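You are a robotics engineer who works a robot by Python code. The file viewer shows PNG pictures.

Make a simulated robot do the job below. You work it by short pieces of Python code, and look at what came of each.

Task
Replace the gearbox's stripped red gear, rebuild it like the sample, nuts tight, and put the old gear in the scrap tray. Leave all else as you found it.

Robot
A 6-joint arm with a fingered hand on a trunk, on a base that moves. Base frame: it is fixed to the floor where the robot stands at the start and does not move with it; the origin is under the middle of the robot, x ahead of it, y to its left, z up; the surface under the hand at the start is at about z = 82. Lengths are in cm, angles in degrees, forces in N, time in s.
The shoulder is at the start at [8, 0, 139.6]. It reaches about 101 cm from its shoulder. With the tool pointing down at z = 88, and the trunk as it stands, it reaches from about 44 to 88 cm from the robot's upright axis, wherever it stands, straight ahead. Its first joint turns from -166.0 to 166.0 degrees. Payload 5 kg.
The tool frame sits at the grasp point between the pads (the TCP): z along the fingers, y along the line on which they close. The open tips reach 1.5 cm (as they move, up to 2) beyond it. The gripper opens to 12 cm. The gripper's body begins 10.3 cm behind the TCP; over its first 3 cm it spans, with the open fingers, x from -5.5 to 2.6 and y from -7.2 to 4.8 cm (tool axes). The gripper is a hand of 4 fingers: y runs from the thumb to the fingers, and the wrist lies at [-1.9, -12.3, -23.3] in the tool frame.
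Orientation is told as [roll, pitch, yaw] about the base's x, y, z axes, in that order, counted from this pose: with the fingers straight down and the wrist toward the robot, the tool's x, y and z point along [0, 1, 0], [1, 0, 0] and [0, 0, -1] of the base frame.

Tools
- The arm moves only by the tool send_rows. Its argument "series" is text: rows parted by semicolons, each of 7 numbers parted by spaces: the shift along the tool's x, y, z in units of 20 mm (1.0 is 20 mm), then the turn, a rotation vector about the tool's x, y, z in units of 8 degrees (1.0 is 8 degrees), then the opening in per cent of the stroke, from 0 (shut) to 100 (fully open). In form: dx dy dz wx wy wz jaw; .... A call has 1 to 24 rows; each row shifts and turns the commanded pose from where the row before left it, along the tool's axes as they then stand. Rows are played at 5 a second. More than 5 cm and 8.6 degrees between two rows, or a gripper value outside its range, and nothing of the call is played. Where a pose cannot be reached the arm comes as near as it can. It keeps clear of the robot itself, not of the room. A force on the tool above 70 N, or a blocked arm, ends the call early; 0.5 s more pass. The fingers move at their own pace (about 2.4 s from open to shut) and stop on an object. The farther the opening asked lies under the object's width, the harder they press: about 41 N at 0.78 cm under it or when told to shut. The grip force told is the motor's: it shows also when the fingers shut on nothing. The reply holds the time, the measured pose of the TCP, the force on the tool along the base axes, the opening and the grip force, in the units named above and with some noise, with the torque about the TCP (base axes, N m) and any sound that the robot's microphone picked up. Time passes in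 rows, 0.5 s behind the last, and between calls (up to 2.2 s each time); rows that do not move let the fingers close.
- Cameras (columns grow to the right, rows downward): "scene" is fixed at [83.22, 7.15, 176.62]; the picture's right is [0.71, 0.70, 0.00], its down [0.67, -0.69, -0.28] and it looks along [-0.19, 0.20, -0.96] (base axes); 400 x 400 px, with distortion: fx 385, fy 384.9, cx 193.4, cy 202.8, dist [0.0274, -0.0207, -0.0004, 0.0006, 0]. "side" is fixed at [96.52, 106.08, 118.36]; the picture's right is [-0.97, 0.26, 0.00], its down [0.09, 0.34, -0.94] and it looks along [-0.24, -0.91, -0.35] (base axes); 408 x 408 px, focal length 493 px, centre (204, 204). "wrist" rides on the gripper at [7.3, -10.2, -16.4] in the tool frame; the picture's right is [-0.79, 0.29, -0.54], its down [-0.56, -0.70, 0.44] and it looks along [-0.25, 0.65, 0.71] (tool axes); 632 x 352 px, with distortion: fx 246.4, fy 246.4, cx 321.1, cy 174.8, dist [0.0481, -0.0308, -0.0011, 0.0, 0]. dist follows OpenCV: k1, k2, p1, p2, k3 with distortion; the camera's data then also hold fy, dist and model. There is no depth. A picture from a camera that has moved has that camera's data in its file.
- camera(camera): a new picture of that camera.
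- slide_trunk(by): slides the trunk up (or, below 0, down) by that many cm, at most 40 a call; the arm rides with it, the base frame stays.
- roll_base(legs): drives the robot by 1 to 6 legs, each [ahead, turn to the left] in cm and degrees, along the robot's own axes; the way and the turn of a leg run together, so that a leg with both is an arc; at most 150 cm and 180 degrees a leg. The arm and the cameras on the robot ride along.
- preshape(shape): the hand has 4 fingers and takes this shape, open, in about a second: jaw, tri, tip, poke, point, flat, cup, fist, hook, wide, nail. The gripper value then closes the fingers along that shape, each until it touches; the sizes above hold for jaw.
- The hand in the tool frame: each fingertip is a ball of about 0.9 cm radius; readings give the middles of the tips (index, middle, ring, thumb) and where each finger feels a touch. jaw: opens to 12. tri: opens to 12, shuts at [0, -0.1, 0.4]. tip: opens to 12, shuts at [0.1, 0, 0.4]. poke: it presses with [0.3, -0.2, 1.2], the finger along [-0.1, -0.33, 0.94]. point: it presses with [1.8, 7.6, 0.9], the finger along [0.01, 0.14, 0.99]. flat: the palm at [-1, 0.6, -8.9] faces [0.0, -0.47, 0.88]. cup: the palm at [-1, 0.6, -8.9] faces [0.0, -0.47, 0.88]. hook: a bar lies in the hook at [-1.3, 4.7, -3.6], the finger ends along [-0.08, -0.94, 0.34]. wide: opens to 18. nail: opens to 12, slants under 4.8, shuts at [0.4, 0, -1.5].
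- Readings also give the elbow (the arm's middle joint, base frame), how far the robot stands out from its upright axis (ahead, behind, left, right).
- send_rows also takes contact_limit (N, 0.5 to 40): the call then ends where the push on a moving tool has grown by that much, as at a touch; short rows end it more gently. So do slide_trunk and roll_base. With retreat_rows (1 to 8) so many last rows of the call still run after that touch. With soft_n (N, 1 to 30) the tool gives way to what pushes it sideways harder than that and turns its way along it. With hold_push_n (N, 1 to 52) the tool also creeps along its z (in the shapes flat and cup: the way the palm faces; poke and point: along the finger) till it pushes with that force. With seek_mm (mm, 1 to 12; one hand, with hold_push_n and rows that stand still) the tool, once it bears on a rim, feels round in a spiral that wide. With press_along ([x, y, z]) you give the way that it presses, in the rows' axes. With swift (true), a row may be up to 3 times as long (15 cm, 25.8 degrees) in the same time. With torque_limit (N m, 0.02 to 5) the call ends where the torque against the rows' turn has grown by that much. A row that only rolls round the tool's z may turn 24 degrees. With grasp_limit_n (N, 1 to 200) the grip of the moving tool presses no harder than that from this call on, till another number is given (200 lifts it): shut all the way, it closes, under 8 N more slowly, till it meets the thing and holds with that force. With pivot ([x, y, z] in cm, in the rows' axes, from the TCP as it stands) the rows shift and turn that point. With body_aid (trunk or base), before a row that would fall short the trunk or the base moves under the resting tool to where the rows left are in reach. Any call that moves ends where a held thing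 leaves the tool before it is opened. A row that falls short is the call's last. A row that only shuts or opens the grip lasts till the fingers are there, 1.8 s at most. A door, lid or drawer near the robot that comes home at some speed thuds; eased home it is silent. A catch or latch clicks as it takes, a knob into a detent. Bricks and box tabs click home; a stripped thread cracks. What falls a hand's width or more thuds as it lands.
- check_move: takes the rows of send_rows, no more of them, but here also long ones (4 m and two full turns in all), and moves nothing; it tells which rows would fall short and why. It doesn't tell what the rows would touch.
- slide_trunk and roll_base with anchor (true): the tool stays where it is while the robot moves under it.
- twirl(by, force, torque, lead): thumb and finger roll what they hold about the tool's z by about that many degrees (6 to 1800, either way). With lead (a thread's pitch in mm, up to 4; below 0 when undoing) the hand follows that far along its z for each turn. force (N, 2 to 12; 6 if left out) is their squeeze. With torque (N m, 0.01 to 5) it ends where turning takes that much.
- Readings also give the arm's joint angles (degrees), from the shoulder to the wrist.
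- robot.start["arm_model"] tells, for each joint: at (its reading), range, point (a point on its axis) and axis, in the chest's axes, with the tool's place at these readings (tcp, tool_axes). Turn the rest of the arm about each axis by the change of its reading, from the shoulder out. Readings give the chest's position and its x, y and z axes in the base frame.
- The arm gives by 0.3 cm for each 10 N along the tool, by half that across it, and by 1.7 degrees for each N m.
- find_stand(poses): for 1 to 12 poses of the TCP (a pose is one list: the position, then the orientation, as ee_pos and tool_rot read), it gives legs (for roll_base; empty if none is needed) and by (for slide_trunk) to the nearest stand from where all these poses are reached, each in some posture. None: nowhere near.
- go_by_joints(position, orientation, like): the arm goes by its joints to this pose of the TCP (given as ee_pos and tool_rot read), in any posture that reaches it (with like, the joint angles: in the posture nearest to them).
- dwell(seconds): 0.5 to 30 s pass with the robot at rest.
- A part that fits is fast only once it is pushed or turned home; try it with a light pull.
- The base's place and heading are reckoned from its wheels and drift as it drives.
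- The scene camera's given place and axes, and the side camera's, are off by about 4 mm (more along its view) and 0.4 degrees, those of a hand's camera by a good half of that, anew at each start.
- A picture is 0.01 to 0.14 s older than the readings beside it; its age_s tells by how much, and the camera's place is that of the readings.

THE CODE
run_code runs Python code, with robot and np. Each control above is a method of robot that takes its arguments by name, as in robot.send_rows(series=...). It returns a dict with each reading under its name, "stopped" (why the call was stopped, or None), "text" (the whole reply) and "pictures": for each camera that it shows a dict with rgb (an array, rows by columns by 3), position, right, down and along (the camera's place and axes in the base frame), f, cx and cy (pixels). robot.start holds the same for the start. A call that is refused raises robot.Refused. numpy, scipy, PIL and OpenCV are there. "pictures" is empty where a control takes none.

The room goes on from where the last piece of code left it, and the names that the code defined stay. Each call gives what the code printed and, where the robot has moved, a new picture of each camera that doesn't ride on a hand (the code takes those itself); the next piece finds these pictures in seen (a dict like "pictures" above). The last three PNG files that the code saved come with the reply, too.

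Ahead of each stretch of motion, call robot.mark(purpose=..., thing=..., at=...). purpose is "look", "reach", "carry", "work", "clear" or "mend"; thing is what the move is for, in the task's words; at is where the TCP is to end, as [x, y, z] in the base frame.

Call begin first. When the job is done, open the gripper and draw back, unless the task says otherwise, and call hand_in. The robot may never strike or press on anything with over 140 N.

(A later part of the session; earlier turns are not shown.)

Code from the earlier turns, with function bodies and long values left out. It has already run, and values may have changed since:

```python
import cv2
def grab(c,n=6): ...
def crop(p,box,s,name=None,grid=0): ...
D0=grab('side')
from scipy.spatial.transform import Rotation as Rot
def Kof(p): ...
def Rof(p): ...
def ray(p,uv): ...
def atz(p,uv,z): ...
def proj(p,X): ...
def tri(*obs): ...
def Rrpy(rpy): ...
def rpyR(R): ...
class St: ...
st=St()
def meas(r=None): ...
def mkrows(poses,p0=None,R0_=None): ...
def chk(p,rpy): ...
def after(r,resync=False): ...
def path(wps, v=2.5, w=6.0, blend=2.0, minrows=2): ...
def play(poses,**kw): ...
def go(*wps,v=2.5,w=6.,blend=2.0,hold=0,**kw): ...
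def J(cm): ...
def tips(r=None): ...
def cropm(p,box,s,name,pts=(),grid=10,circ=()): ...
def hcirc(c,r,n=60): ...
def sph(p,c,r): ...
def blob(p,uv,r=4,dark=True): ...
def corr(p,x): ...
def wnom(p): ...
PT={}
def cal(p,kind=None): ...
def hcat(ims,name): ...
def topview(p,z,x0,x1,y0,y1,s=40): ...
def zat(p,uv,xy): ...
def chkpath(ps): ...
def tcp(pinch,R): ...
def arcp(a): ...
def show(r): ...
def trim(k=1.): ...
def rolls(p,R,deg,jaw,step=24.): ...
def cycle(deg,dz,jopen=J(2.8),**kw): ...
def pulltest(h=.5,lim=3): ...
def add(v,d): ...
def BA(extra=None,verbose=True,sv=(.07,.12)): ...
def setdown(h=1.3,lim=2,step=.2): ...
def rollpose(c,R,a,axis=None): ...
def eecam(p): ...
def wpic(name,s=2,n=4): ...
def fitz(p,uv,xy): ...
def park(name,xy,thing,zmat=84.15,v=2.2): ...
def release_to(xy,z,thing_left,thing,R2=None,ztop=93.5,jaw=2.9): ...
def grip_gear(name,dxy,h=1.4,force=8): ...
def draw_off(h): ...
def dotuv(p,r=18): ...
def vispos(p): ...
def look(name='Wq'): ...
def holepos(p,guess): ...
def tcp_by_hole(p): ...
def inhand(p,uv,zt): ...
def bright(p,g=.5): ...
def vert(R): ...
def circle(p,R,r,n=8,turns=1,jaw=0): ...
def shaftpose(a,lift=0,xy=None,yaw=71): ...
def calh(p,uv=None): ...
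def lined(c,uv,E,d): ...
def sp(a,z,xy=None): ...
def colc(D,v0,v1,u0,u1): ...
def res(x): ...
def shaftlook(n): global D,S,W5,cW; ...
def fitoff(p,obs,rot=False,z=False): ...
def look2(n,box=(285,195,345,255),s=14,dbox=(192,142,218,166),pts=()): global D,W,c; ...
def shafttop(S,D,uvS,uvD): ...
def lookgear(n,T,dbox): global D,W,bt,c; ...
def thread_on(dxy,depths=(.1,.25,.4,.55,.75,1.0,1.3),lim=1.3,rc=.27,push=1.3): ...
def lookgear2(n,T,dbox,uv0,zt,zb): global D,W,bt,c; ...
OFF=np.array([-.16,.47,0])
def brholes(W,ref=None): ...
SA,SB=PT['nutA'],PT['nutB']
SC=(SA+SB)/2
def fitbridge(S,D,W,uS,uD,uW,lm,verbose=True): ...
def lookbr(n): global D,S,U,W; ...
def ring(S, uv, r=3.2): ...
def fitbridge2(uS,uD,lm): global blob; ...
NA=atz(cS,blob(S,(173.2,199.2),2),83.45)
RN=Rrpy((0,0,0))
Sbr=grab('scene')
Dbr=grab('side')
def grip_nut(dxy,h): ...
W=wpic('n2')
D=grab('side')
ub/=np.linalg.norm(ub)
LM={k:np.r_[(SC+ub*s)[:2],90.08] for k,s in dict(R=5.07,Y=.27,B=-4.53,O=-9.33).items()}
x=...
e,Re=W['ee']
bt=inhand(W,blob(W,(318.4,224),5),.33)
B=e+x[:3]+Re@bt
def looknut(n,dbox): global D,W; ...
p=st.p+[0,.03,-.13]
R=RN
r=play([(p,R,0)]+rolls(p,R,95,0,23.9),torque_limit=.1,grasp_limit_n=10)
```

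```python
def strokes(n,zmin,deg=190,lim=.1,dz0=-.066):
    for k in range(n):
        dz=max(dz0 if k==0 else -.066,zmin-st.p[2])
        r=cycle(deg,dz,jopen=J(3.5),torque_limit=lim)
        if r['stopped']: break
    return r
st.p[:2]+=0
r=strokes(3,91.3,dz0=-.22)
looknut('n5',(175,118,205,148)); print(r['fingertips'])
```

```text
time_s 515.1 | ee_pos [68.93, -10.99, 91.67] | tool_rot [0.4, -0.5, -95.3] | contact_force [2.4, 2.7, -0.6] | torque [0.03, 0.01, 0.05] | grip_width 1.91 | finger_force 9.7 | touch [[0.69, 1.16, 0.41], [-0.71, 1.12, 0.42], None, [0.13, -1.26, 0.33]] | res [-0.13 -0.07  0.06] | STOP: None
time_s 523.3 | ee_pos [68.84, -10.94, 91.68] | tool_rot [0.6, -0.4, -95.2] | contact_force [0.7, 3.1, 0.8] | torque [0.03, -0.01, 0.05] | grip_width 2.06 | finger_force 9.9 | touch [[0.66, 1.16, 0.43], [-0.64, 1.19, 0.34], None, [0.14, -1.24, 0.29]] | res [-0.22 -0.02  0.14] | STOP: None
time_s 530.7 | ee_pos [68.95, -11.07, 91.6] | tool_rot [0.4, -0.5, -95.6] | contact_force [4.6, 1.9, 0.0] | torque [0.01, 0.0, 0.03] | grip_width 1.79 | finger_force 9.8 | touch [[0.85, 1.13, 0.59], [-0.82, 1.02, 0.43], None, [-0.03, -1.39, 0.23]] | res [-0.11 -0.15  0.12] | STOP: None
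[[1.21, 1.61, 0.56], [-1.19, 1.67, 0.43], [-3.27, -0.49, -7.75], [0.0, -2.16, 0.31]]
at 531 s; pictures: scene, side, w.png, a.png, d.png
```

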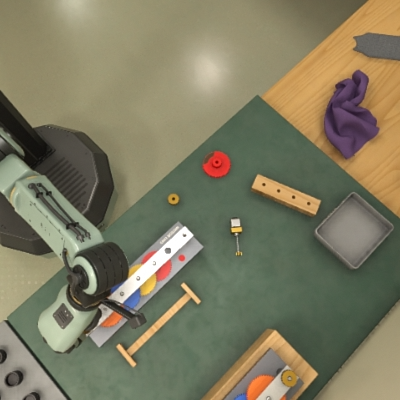

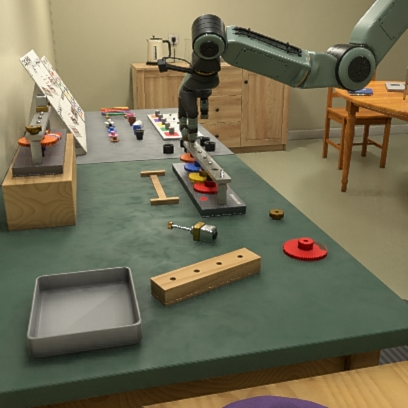

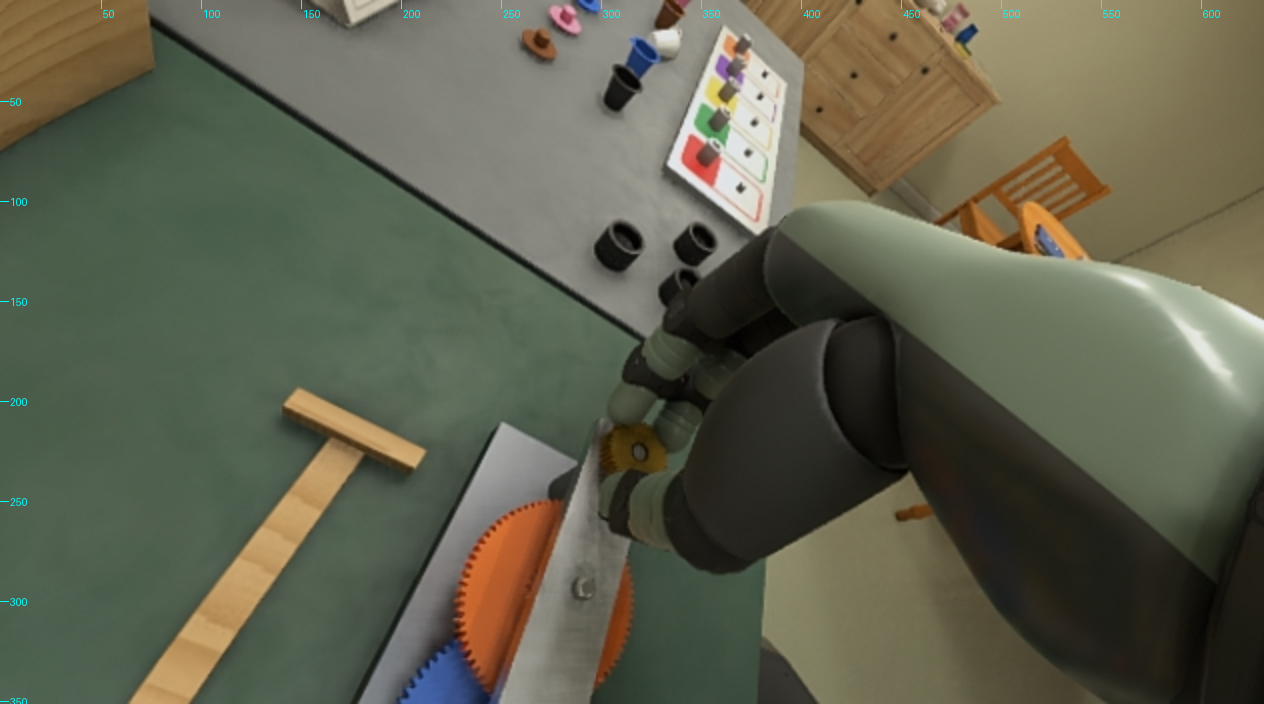

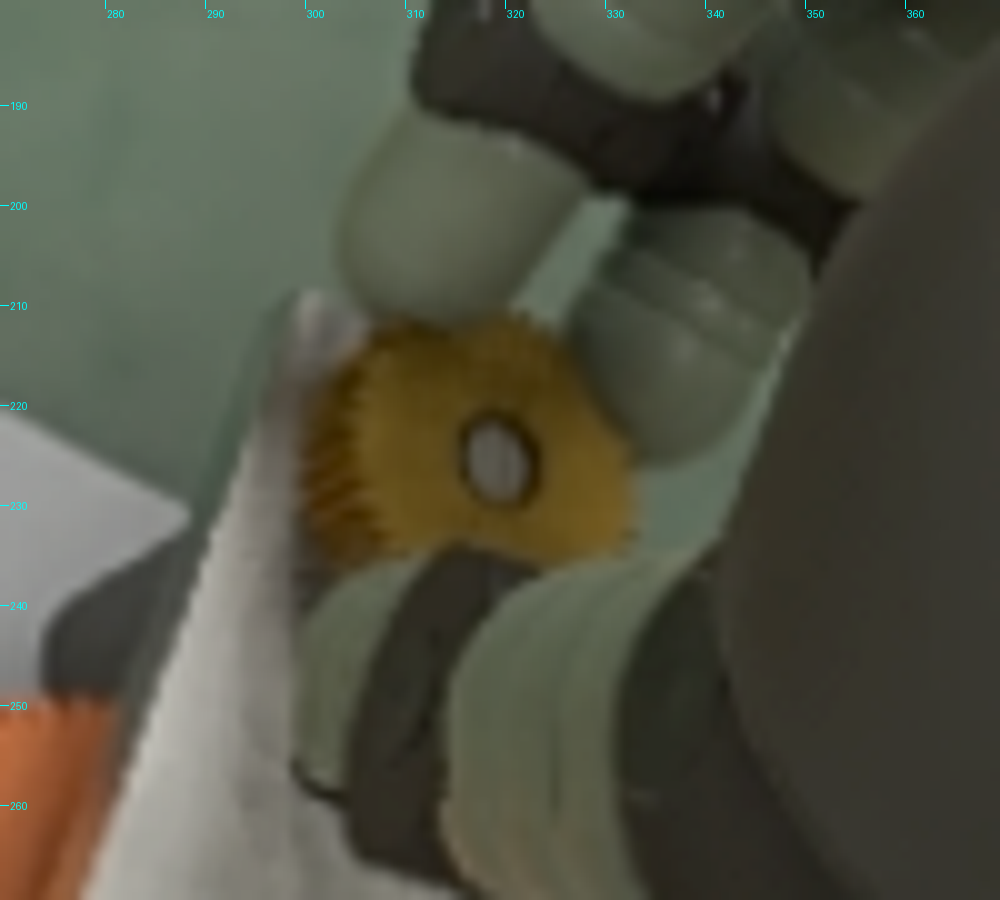

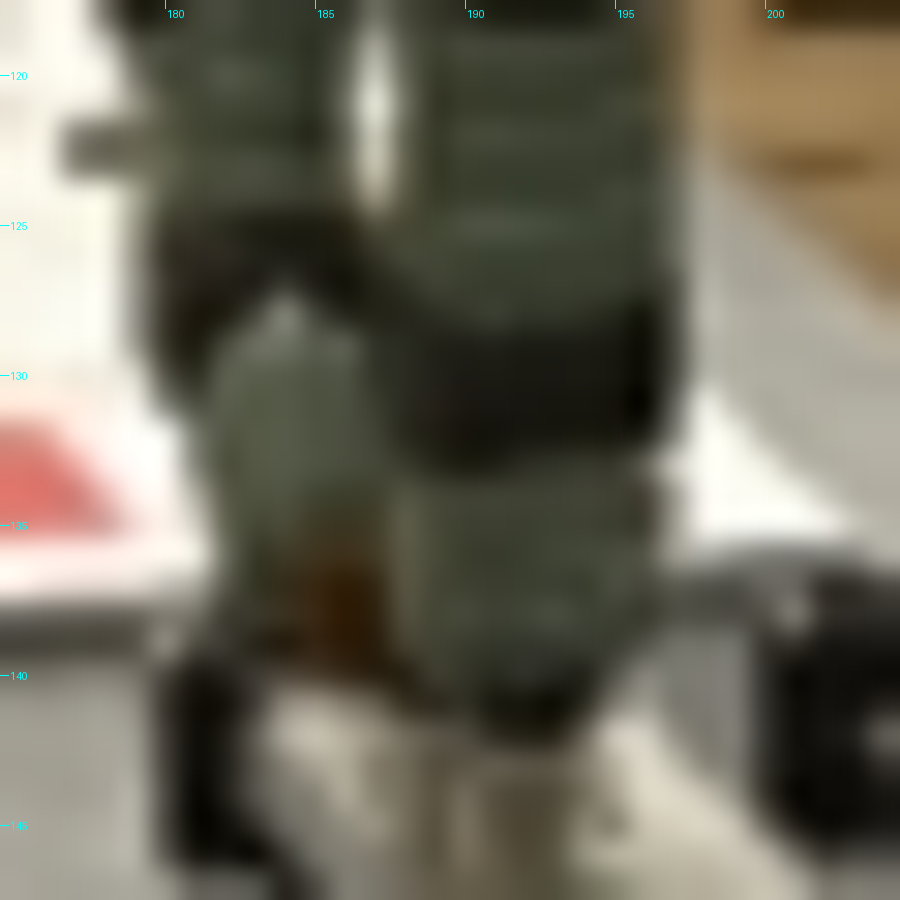

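```python
def strokes(n,zmin,deg=190,lim=.1,dz0=-.066,dxy=(0,0)):
    for k in range(n):
        dz=max(dz0 if k==0 else -.066,zmin-st.p[2]); p,R=st.p.copy(),st.R.copy(); jo=J(3.5)
        a=[(p,R,jo)]+rolls(p,R,-deg,jo,23.9); R1=a[-1][1]; p1=p+[0,0,dz]+(np.r_[dxy,0] if k==0 else 0)
        a+=[(p1,R1,jo),(p1,R1,0)]+rolls(p1,R1,deg,0,23.9)
        r=play(a,torque_limit=lim)
        if r['stopped']: break
    return r
r=strokes(5,91.25,dxy=(.06,.05))
looknut('n6',(175,118,205,148)); print(r['text'])
```

```text
time_s 539.2 | ee_pos [68.88, -10.98, 91.52] | tool_rot [0.2, -0.3, -95.4] | contact_force [2.0, 2.4, -1.1] | torque [0.02, 0.02, 0.04] | grip_width 1.79 | finger_force 10.0 | touch [[0.85, 1.07, 0.53], [-0.81, 1.02, 0.36], None, [-0.07, -1.31, 0.31]] | res [-0.24 -0.11  0.11] | STOP: None
time_s 547.0 | ee_pos [68.91, -10.96, 91.54] | tool_rot [0.6, -0.6, -95.8] | contact_force [-0.6, 3.6, -0.2] | torque [0.03, 0.01, 0.03] | grip_width 2.09 | finger_force 9.8 | touch [[0.66, 1.02, 0.47], [-0.68, 1.12, 0.41], None, [-0.12, -1.32, 0.41]] | res [-0.21 -0.09  0.19] | STOP: None
time_s 554.6 | ee_pos [68.95, -11.06, 91.48] | tool_rot [0.9, -0.2, -95.5] | contact_force [-1.6, 2.5, -0.1] | torque [0.03, 0.04, 0.03] | grip_width 1.65 | finger_force 10.4 | touch [[0.8, 1.07, 0.38], [-0.66, 1.09, 0.49], None, [-0.02, -1.35, 0.45]] | res [-0.17 -0.19  0.2 ] | STOP: None
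time_s 562.3 | ee_pos [68.98, -10.86, 91.43] | tool_rot [0.9, -0.7, -95.6] | contact_force [1.6, 3.3, 0.5] | torque [0.02, 0.0, -0.01] | grip_width 2.08 | finger_force 10.0 | touch [[0.64, 1.08, 0.4], [-0.88, 1.11, 0.49], None, [-0.09, -1.33, 0.34]] | res [-0.14  0.01  0.18] | STOP: None
time_s 570.1 | ee_pos [68.68, -11.08, 91.31] | tool_rot [0.6, 0.0, -80.4] | contact_force [-7.2, 0.5, 0.7] | torque [0.02, 0.0, 0.1] | grip_width 1.65 | finger_force 9.7 | touch [[1.0, 1.09, 0.53], [-0.76, 0.98, 0.37], None, [0.14, -1.42, 0.38]] | res [0. 0. 0.] | STOP: stopped in row 19: the torque grew by the amount asked; the commanded pose is now the measured one
time_s: 570.1
ee_pos: [68.68, -11.08, 91.31]
tool_rot: [0.6, 0.0, -80.4]
contact_force: [-7.2, 0.5, 0.7]
torque: [0.02, 0.0, 0.1]
grip_width: 1.65
finger_force: 9.7
shape: tri
fingertips: [[1.21, 1.72, 0.52], [-1.19, 1.49, 0.44], [-3.42, -0.5, -7.7], [-0.04, -2.19, 0.44]]
touch: [[1.0, 1.09, 0.53], [-0.76, 0.98, 0.37], -, [0.14, -1.42, 0.38]]
joint angles: [-1.1, 29.3, 0.0, 81.9, -37.3, -101.4, 70.5]
elbow: [31.44, 0.32, 105.53]
joints allow a turn about the tool's z of: [30.0, -190.0]
trunk travel left (down, up): [-67.3, 16.7]
robot x, y, heading: [0.04, 0.03, -0.4]
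stands out: [75.3, 29.6, 33.8, 33.8]
chest position: [0.17, 0.03, 139.41]
chest axes: [[1.0, -0.0045, 0.0013], [0.0045, 1.0, 0.0002], [-0.0013, -0.0002, 1.0]]
stopped in row 19: the torque grew by the amount asked; the commanded pose is now the measured one
at 570 s; pictures: scene, side, w.png, a.png, d.png
```

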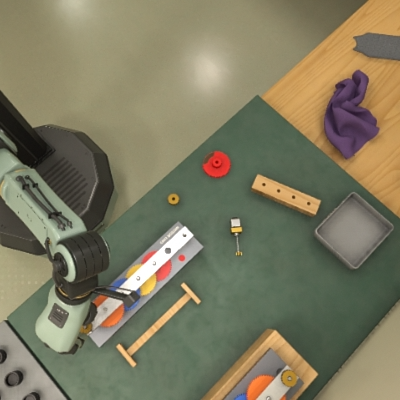

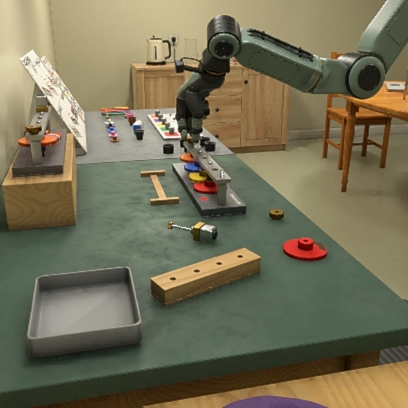

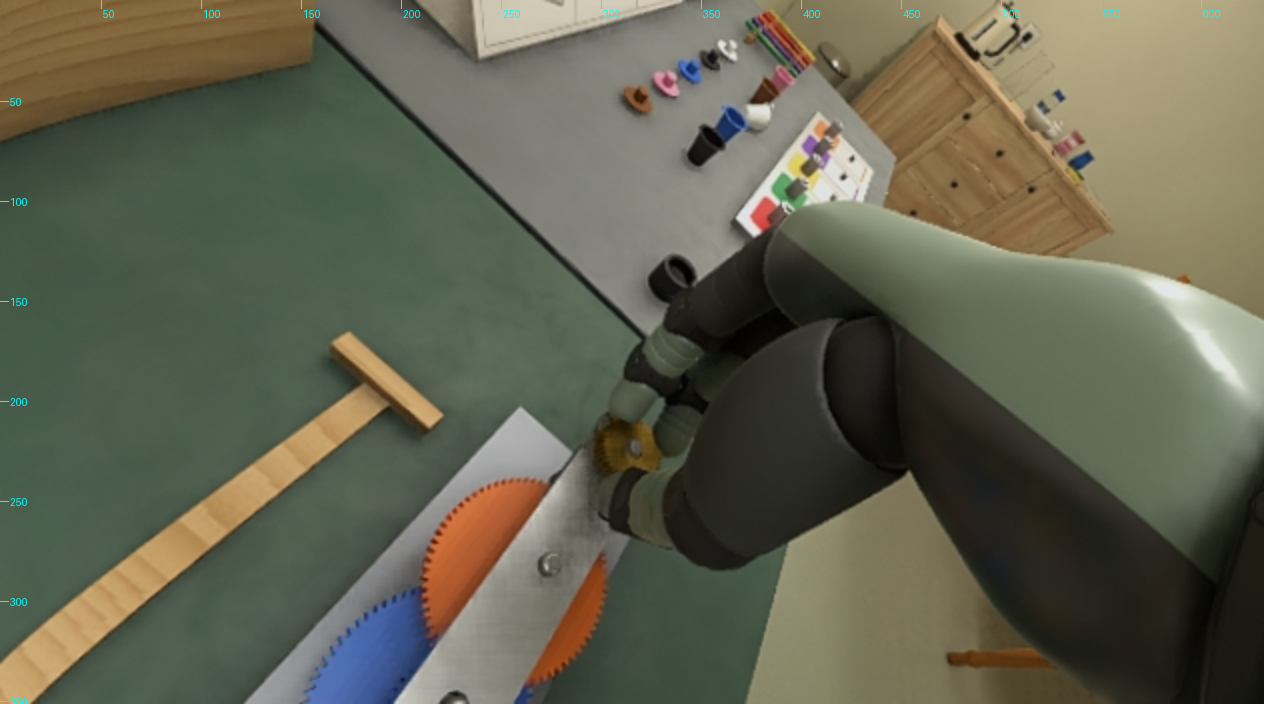

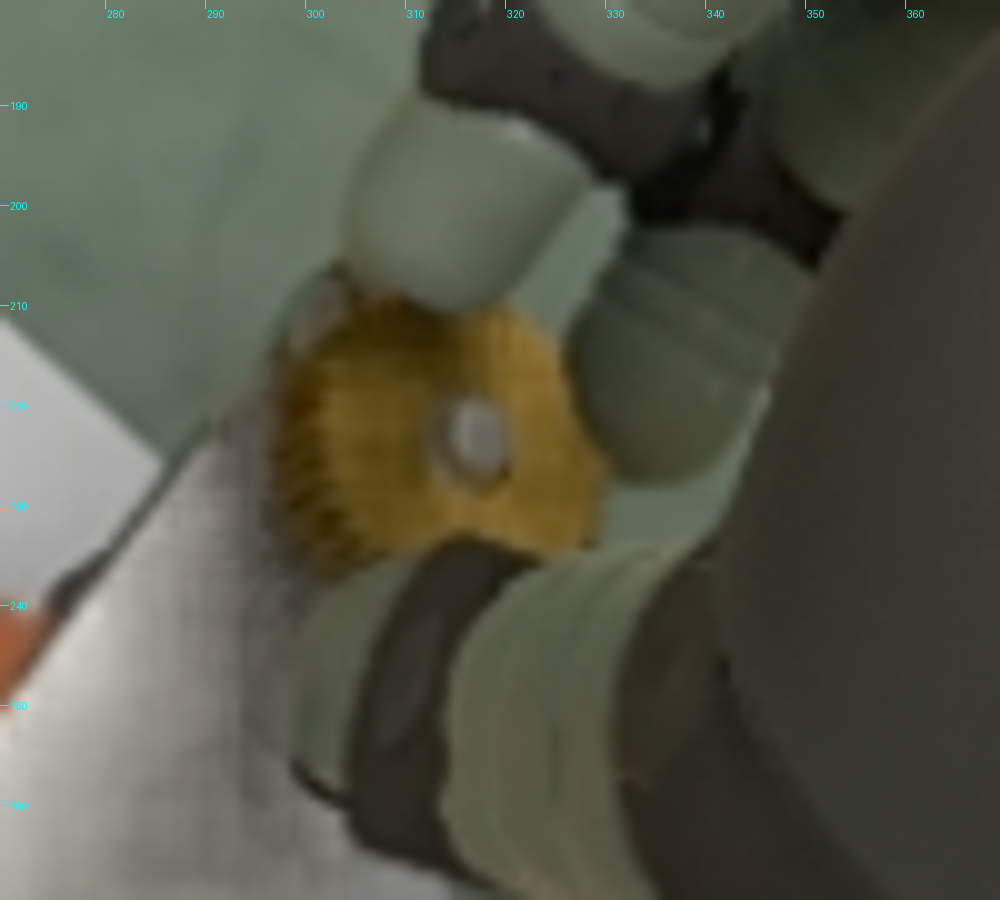

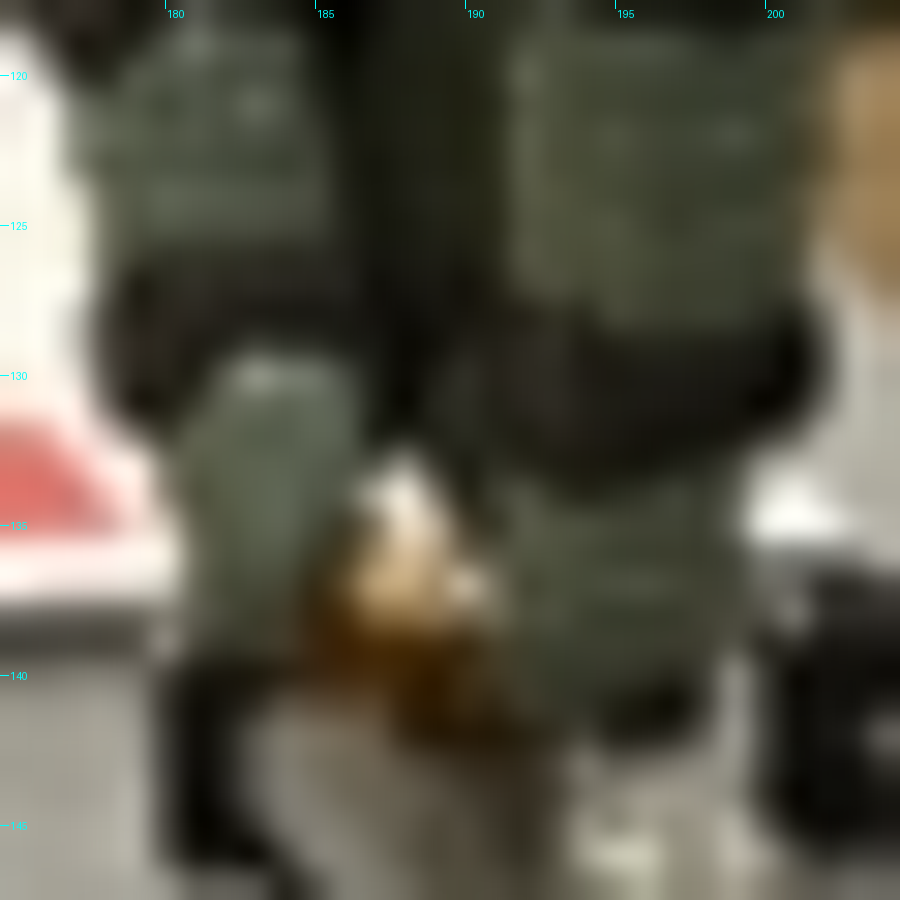

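```python
S=grab('scene'); 
hcat([crop(Sbr,(160,215,210,270),11,None,10),crop(S,(160,215,210,270),11,None,10)],'s.png')
hcat([crop(Sbr,(85,315,125,352),14,None,10),crop(S,(85,315,125,352),14,None,10)],'b.png')
print(blob(Sbr,(181.3,257.5),6),blob(S,(181.3,257.5),6))
def regshift(a,b,box):
    A=a['rgb'][box[1]:box[3],box[0]:box[2]].astype(np.float32).mean(2); B=b['rgb'][box[1]:box[3],box[0]:box[2]].astype(np.float32).mean(2)
    M=np.eye(2,3,dtype=np.float32); cv2.findTransformECC(A,B,M,cv2.MOTION_TRANSLATION); return M[:,2].round(2)
print(regshift(Sbr,S,(168,215,208,268)),regshift(Sbr,D if False else S,(92,336,112,352)),regshift(Dbr,D,(195,195,250,220)))
```

```text
(np.float64(182.69), np.float64(259.22)) (np.float64(182.75), np.float64(259.29))
[0.05 0.04] [-0.02  0.03] [ 0.59 -0.12]
at 570 s; pictures: s.png, b.png
```

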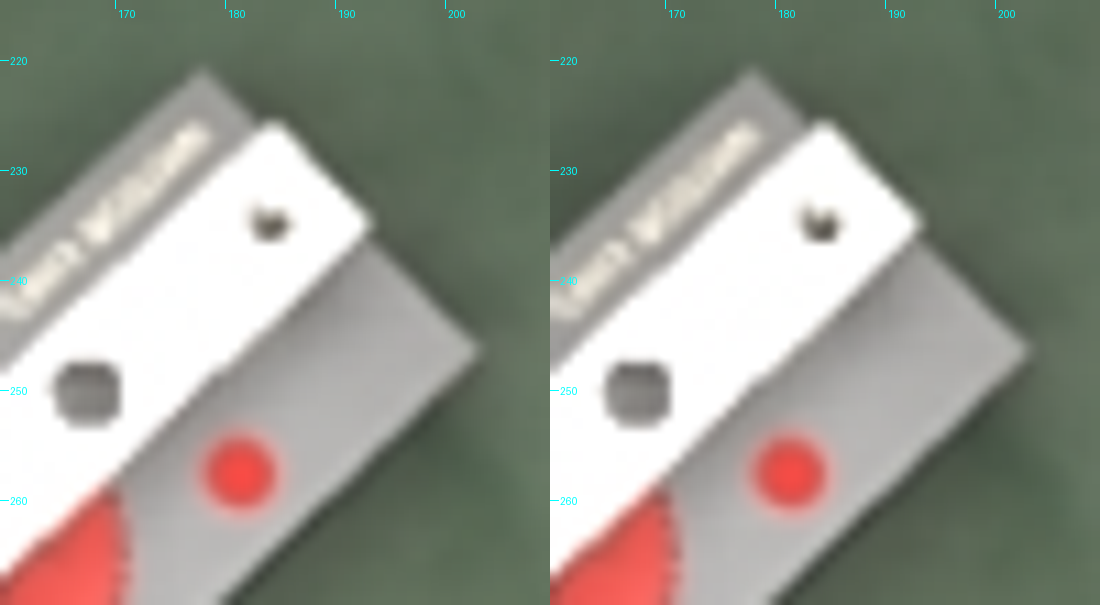

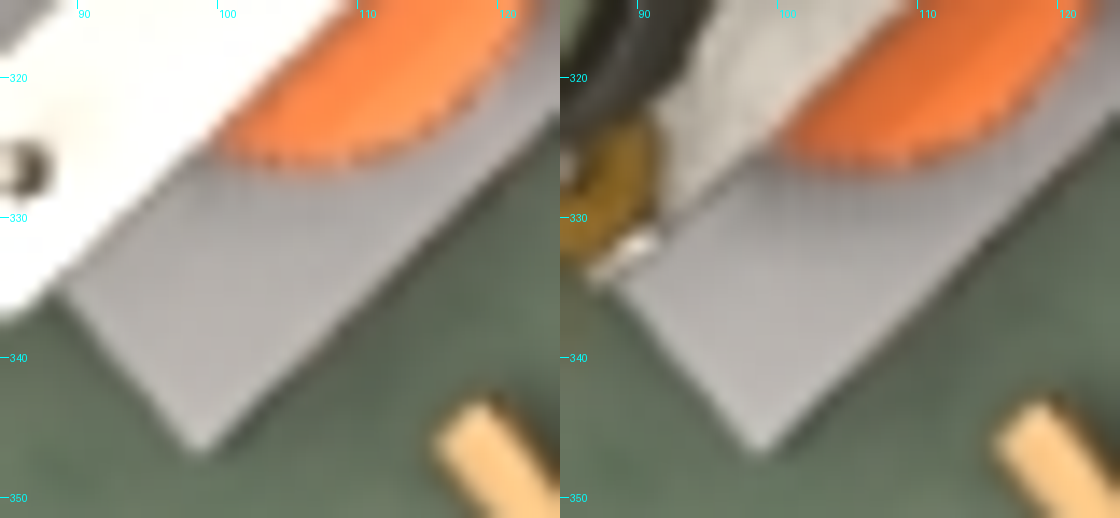

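```python
p,R=st.p.copy(),st.R.copy(); Wn6=W
ps=[(p,R,0)]+[(p+[-.1*k/8,0,0],R@Rot.from_euler('z',2.5*k,degrees=True).as_matrix(),0) for k in range(1,9)]; ps+=[ps[-1]]*2
r=play(ps,torque_limit=.12,grasp_limit_n=20)
looknut('n7',(175,118,205,148)); print(r['text'])
```

```text
time_s 574.0 | ee_pos [69.0, -10.98, 91.34] | tool_rot [0.6, 0.0, -99.7] | contact_force [-0.2, -0.4, 0.7] | mean force [-0.03, 0.33, 0.2] | torque [-0.05, 0.04, 0.21] | grip_width 1.47 | finger_force 19.9 | touch [[0.8, 0.96, 0.49], [-0.84, 1.09, 0.49], None, [0.07, -1.29, 0.4]] | res [0.42 0.1  0.03] | STOP: None
time_s: 574.0
ee_pos: [69.0, -10.98, 91.34]
tool_rot: [0.6, 0.0, -99.7]
contact_force: [-0.2, -0.4, 0.7]
mean force: [-0.03, 0.33, 0.2]
torque: [-0.05, 0.04, 0.21]
grip_width: 1.47
finger_force: 19.9
shape: tri
fingertips: [[1.23, 1.46, 0.53], [-1.1, 1.78, 0.46], [-3.42, -0.5, -7.7], [0.12, -2.01, 0.34]]
touch: [[0.8, 0.96, 0.49], [-0.84, 1.09, 0.49], -, [0.07, -1.29, 0.4]]
joint angles: [-1.7, 35.8, 0.0, 70.8, -38.9, -109.3, 88.9]
elbow: [35.09, 0.43, 108.74]
joints allow a turn about the tool's z of: [10.0, -210.0]
trunk travel left (down, up): [-67.3, 16.7]
robot x, y, heading: [0.06, 0.03, -0.4]
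stands out: [79.6, 29.6, 33.8, 33.8]
chest position: [0.32, -0.12, 139.43]
chest axes: [[1.0, -0.0044, 0.0], [0.0044, 1.0, 0.0], [0.0, 0.0, 1.0]]
at 574 s; pictures: scene, side, w.png, a.png, d.png
```

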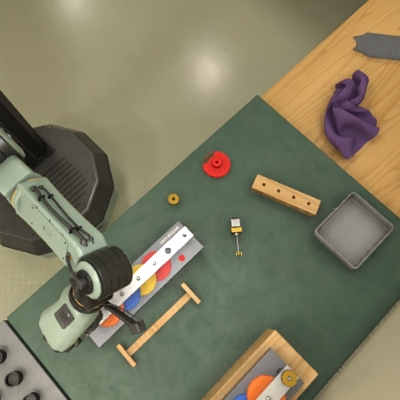

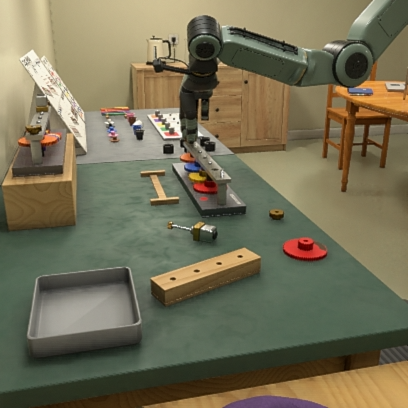

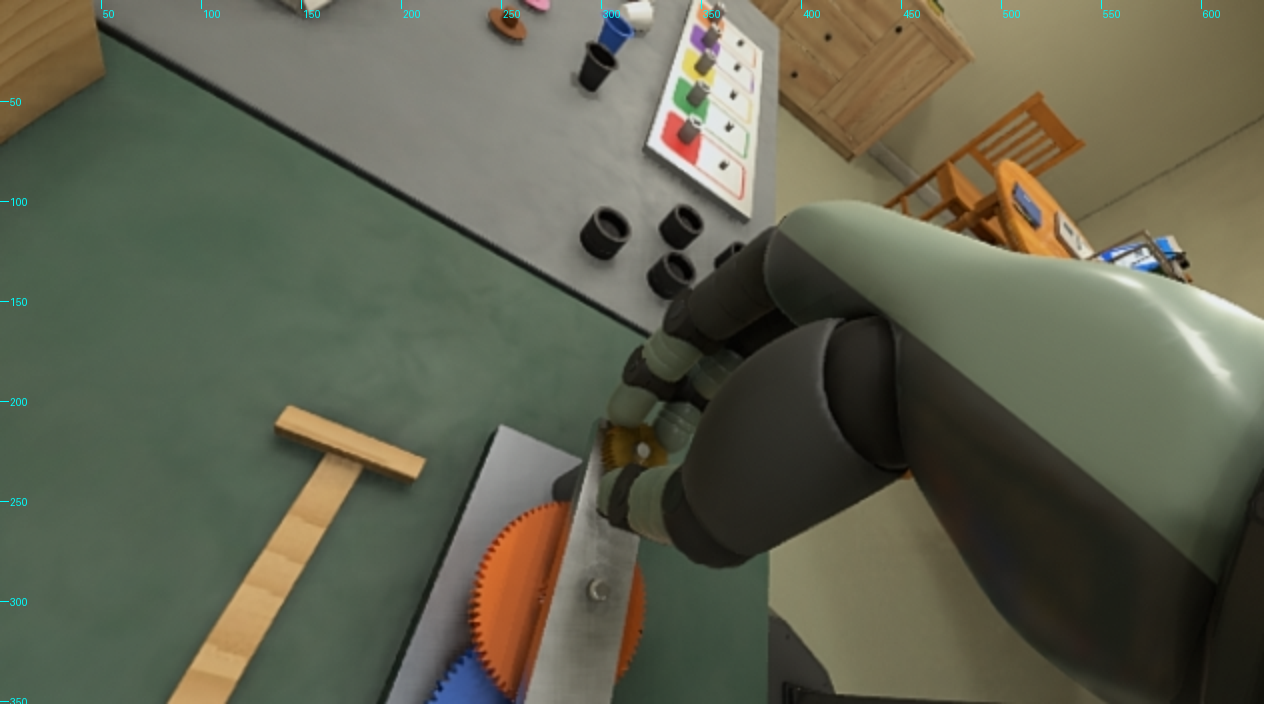

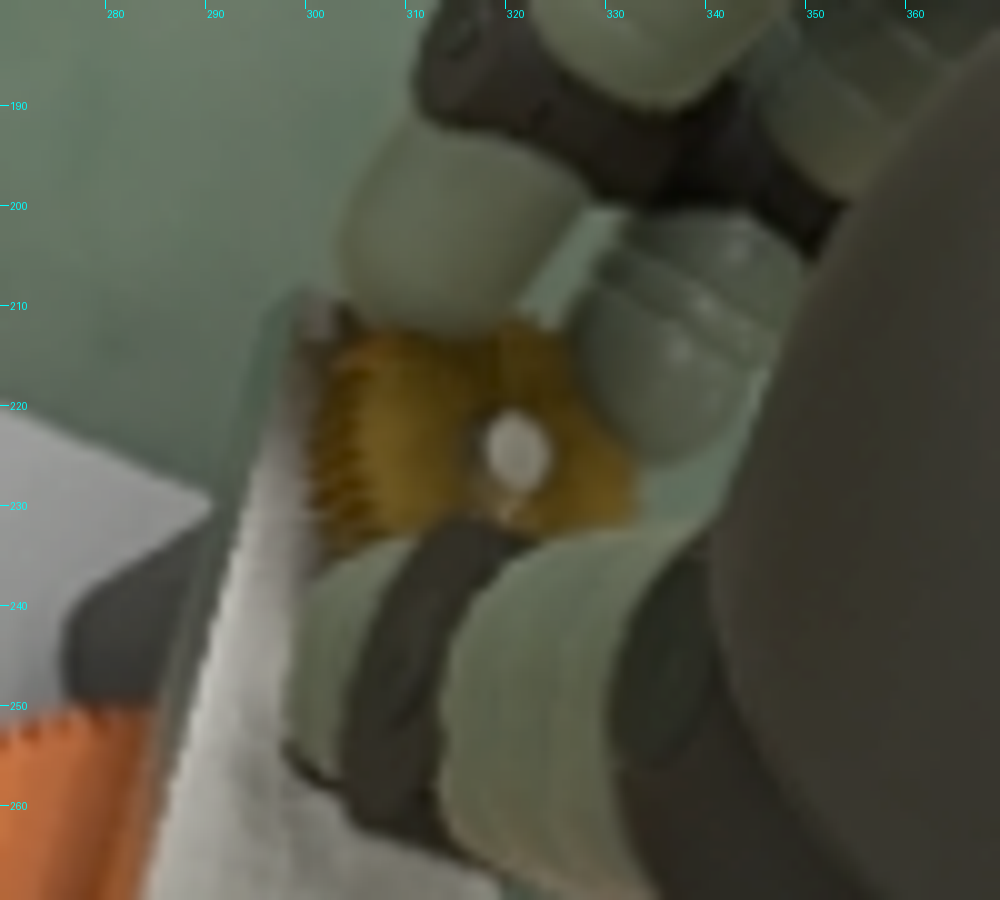

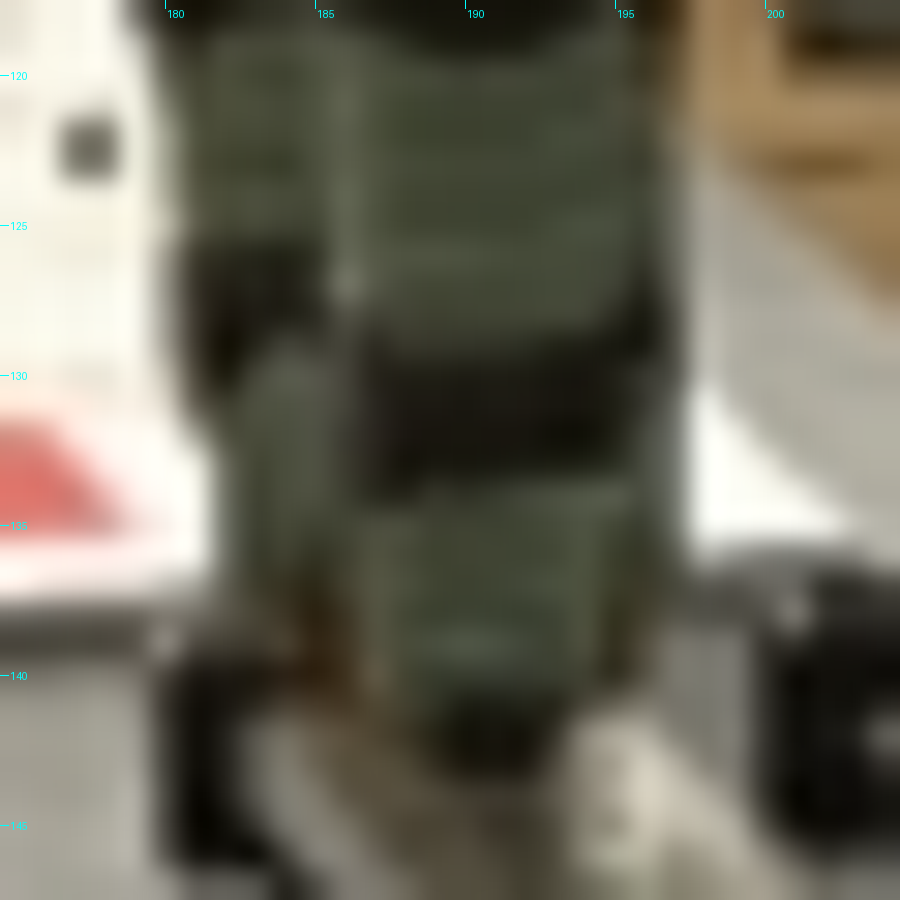

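```python
st.p,st.R=meas(); p,R=st.p.copy(),st.R.copy()
robot.mark(purpose='clear',thing='nut of the far end',at=[69,-11,94])
play([(p,R,J(3.5))])
OFF=np.array([-.15,.47,0]); g=NA-OFF-RN@np.array([.05,.1,0])
robot.mark(purpose='reach',thing='nut of the motor end',at=[float(g[0]),float(g[1]),83.8])
ps=path([((p[0],p[1],94.2),R),((63,8,94.5),(0,0,-35)),((g[0],g[1]-1,91),(0,0,-3)),((g[0],g[1],88.5),RN),((g[0],g[1],85.4),RN)],v=2.8,w=7,blend=1.8)
print(len(ps),chkpath(ps)); r=play(ps)
W=wpic('m0'); uv=blob(W,proj(cal(W),NA-OFF)[0],6); P1=atz(cal(W),uv,83.45); e,Re=W['ee']; print(uv,P1,'in tool',Re.T@(P1-e))
crop(bright(W,.8),(260,170,370,280),8,'a.png',10)
D=grab('side'); hcat([crop(D0,(178,128,208,152),22,None,5),crop(D,(178,128,208,152),22,None,5)],'d.png')
```

```text
time_s 575.6 | ee_pos [69.0, -10.99, 91.33] | tool_rot [0.6, 0.1, -100.0] | contact_force [-0.3, 1.1, -0.4] | mean force [-0.17, -0.05, 0.17] | torque [-0.01, -0.01, -0.01] | grip_width 3.49 | finger_force 0.2 | res [ 0.   -0.01 -0.01] | STOP: None
20 every row is in reach
time_s 580.1 | ee_pos [60.35, 23.27, 85.41] | tool_rot [0.2, 0.1, -0.5] | contact_force [-0.6, 0.2, 0.1] | torque [0.0, 0.01, 0.01] | grip_width 3.47 | finger_force 0.0 | res [ 0.21 -0.04  0.01] | STOP: None
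(np.float64(306.96), np.float64(232.82)) [60.12395118 23.35516862 83.45      ] in tool [ 0.07404907 -0.23969791  2.05097259]
at 580 s; pictures: scene, side, w.png, a.png, d.png
```

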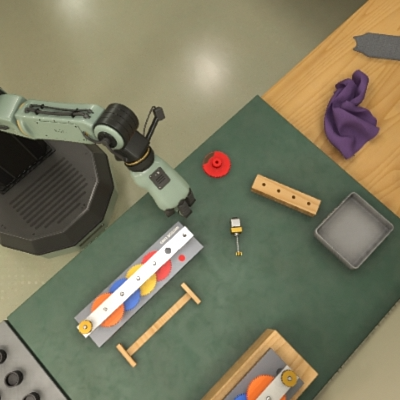

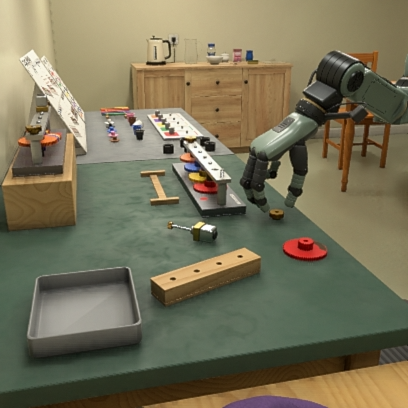

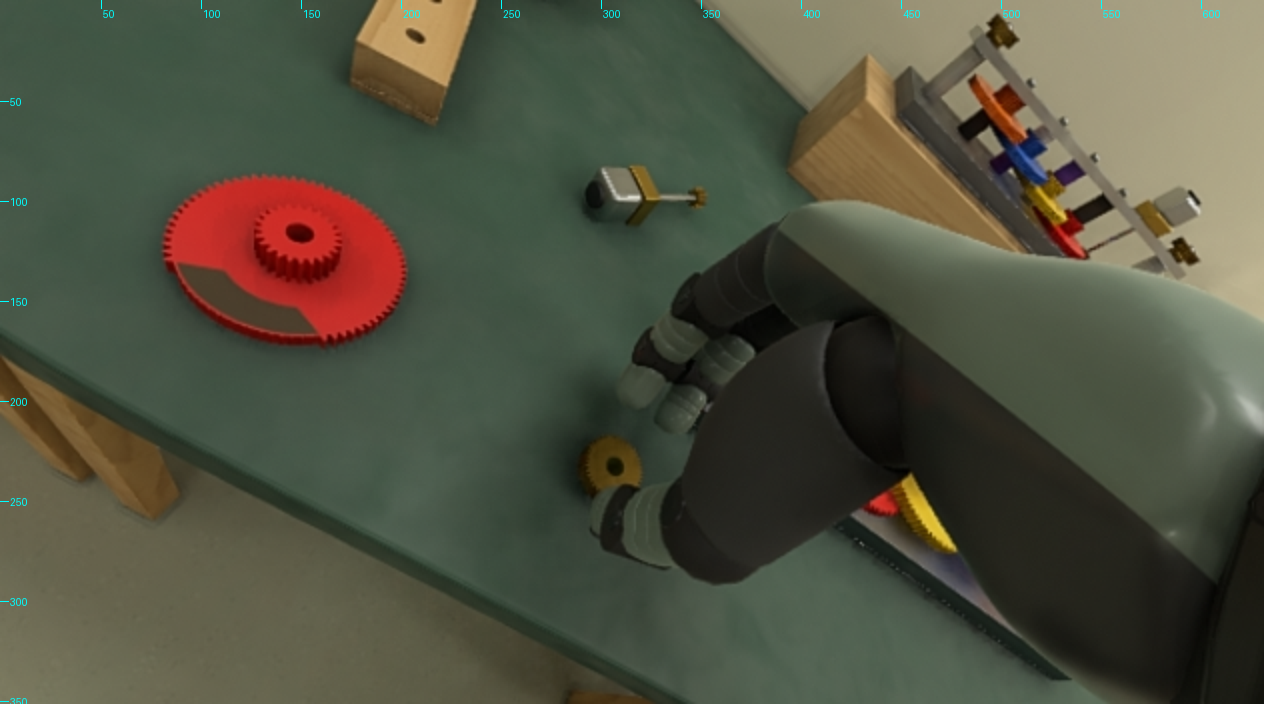

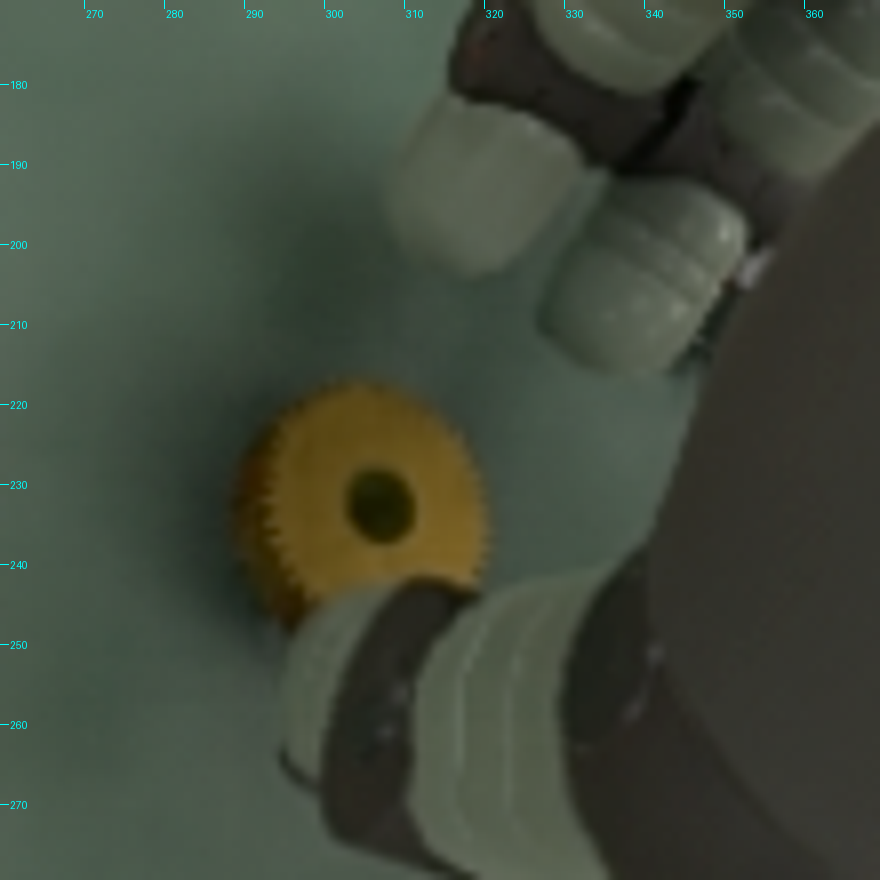

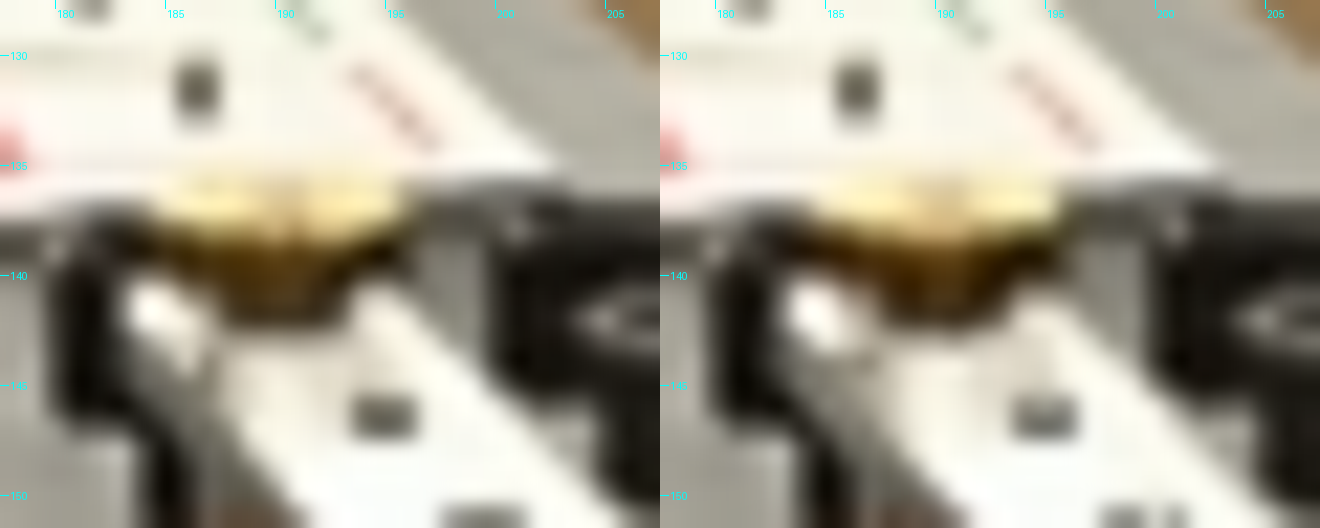

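```python
r=grip_nut((-.25,0),1.62)
W=wpic('m1'); crop(bright(W,.8),(280,185,360,265),10,'b.png',10)
uvb=blob(W,(318.4,224),5); bore_t=inhand(W,uvb,.33); print(uvb,bore_t)
assert np.linalg.norm(np.array(uvb)-(319,223))<3
p=st.p.copy(); q=np.r_[(SA-OFF-RN@bore_t)[:2],93.2]
robot.mark(purpose='carry',thing='nut of the motor end',at=[float(q[0]),float(q[1]),91.8])
r=go((p+[0,0,1.2],RN,0),(p+[1.5,-1,8.5],RN,0),((q[0]-3.5,q[1]+2,94.2),RN,0),((q[0],q[1],94.1),RN,0),(q,RN,0),v=2.0,blend=1.3)
W=wpic('m2'); D=grab('side'); crop(D,(205,150,240,185),26,'d.png',5)
cropm(cal(W)|{'rgb':bright(W,.8)['rgb'],'position':cal(W)['position']+OFF},(220,190,420,340),5,'a.png',pts=list(LM.values())+[SA,SA-[0,0,1.4],PT['c1'],PT['c2']],grid=10)
```

```text
time_s 581.6 | ee_pos [60.16, 23.22, 83.9] | tool_rot [0.2, 0.0, -0.5] | contact_force [0.0, -0.4, -0.1] | torque [0.0, -0.03, 0.0] | grip_width 3.23 | finger_force 0.1 | res [ 0.27 -0.09  0.12] | STOP: None
time_s 583.1 | ee_pos [60.16, 23.21, 83.91] | tool_rot [0.2, 0.0, -0.5] | contact_force [0.7, 0.5, 0.4] | mean force [0.2, -0.09, 0.19] | torque [0.01, 0.03, -0.02] | grip_width 2.05 | finger_force 5.6 | touch [[0.68, 1.28, 0.53], [-0.75, 1.15, 0.48], None, [-0.03, -1.32, 0.56]] | res [ 0.27 -0.1   0.13] | STOP: None
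[[1.06, 1.93, 0.41], [-1.07, 1.63, 0.57], [-3.28, -0.77, -7.2], [-0.07, -2.08, 0.19]]
(np.float64(317.91), np.float64(224.18)) [0.13322401 0.00730056 0.33      ]
time_s 585.9 | ee_pos [69.81, 17.87, 93.5] | tool_rot [0.2, 0.1, -0.5] | contact_force [0.4, 0.8, -0.3] | torque [-0.02, -0.02, 0.05] | grip_width 2.01 | finger_force 6.1 | touch [[0.72, 1.2, 0.51], [-0.71, 1.07, 0.49], None, [0.01, -1.28, 0.63]] | res [ 0.07 -0.02  0.3 ] | STOP: None
at 586 s; pictures: scene, side, w.png, d.png, a.png
```

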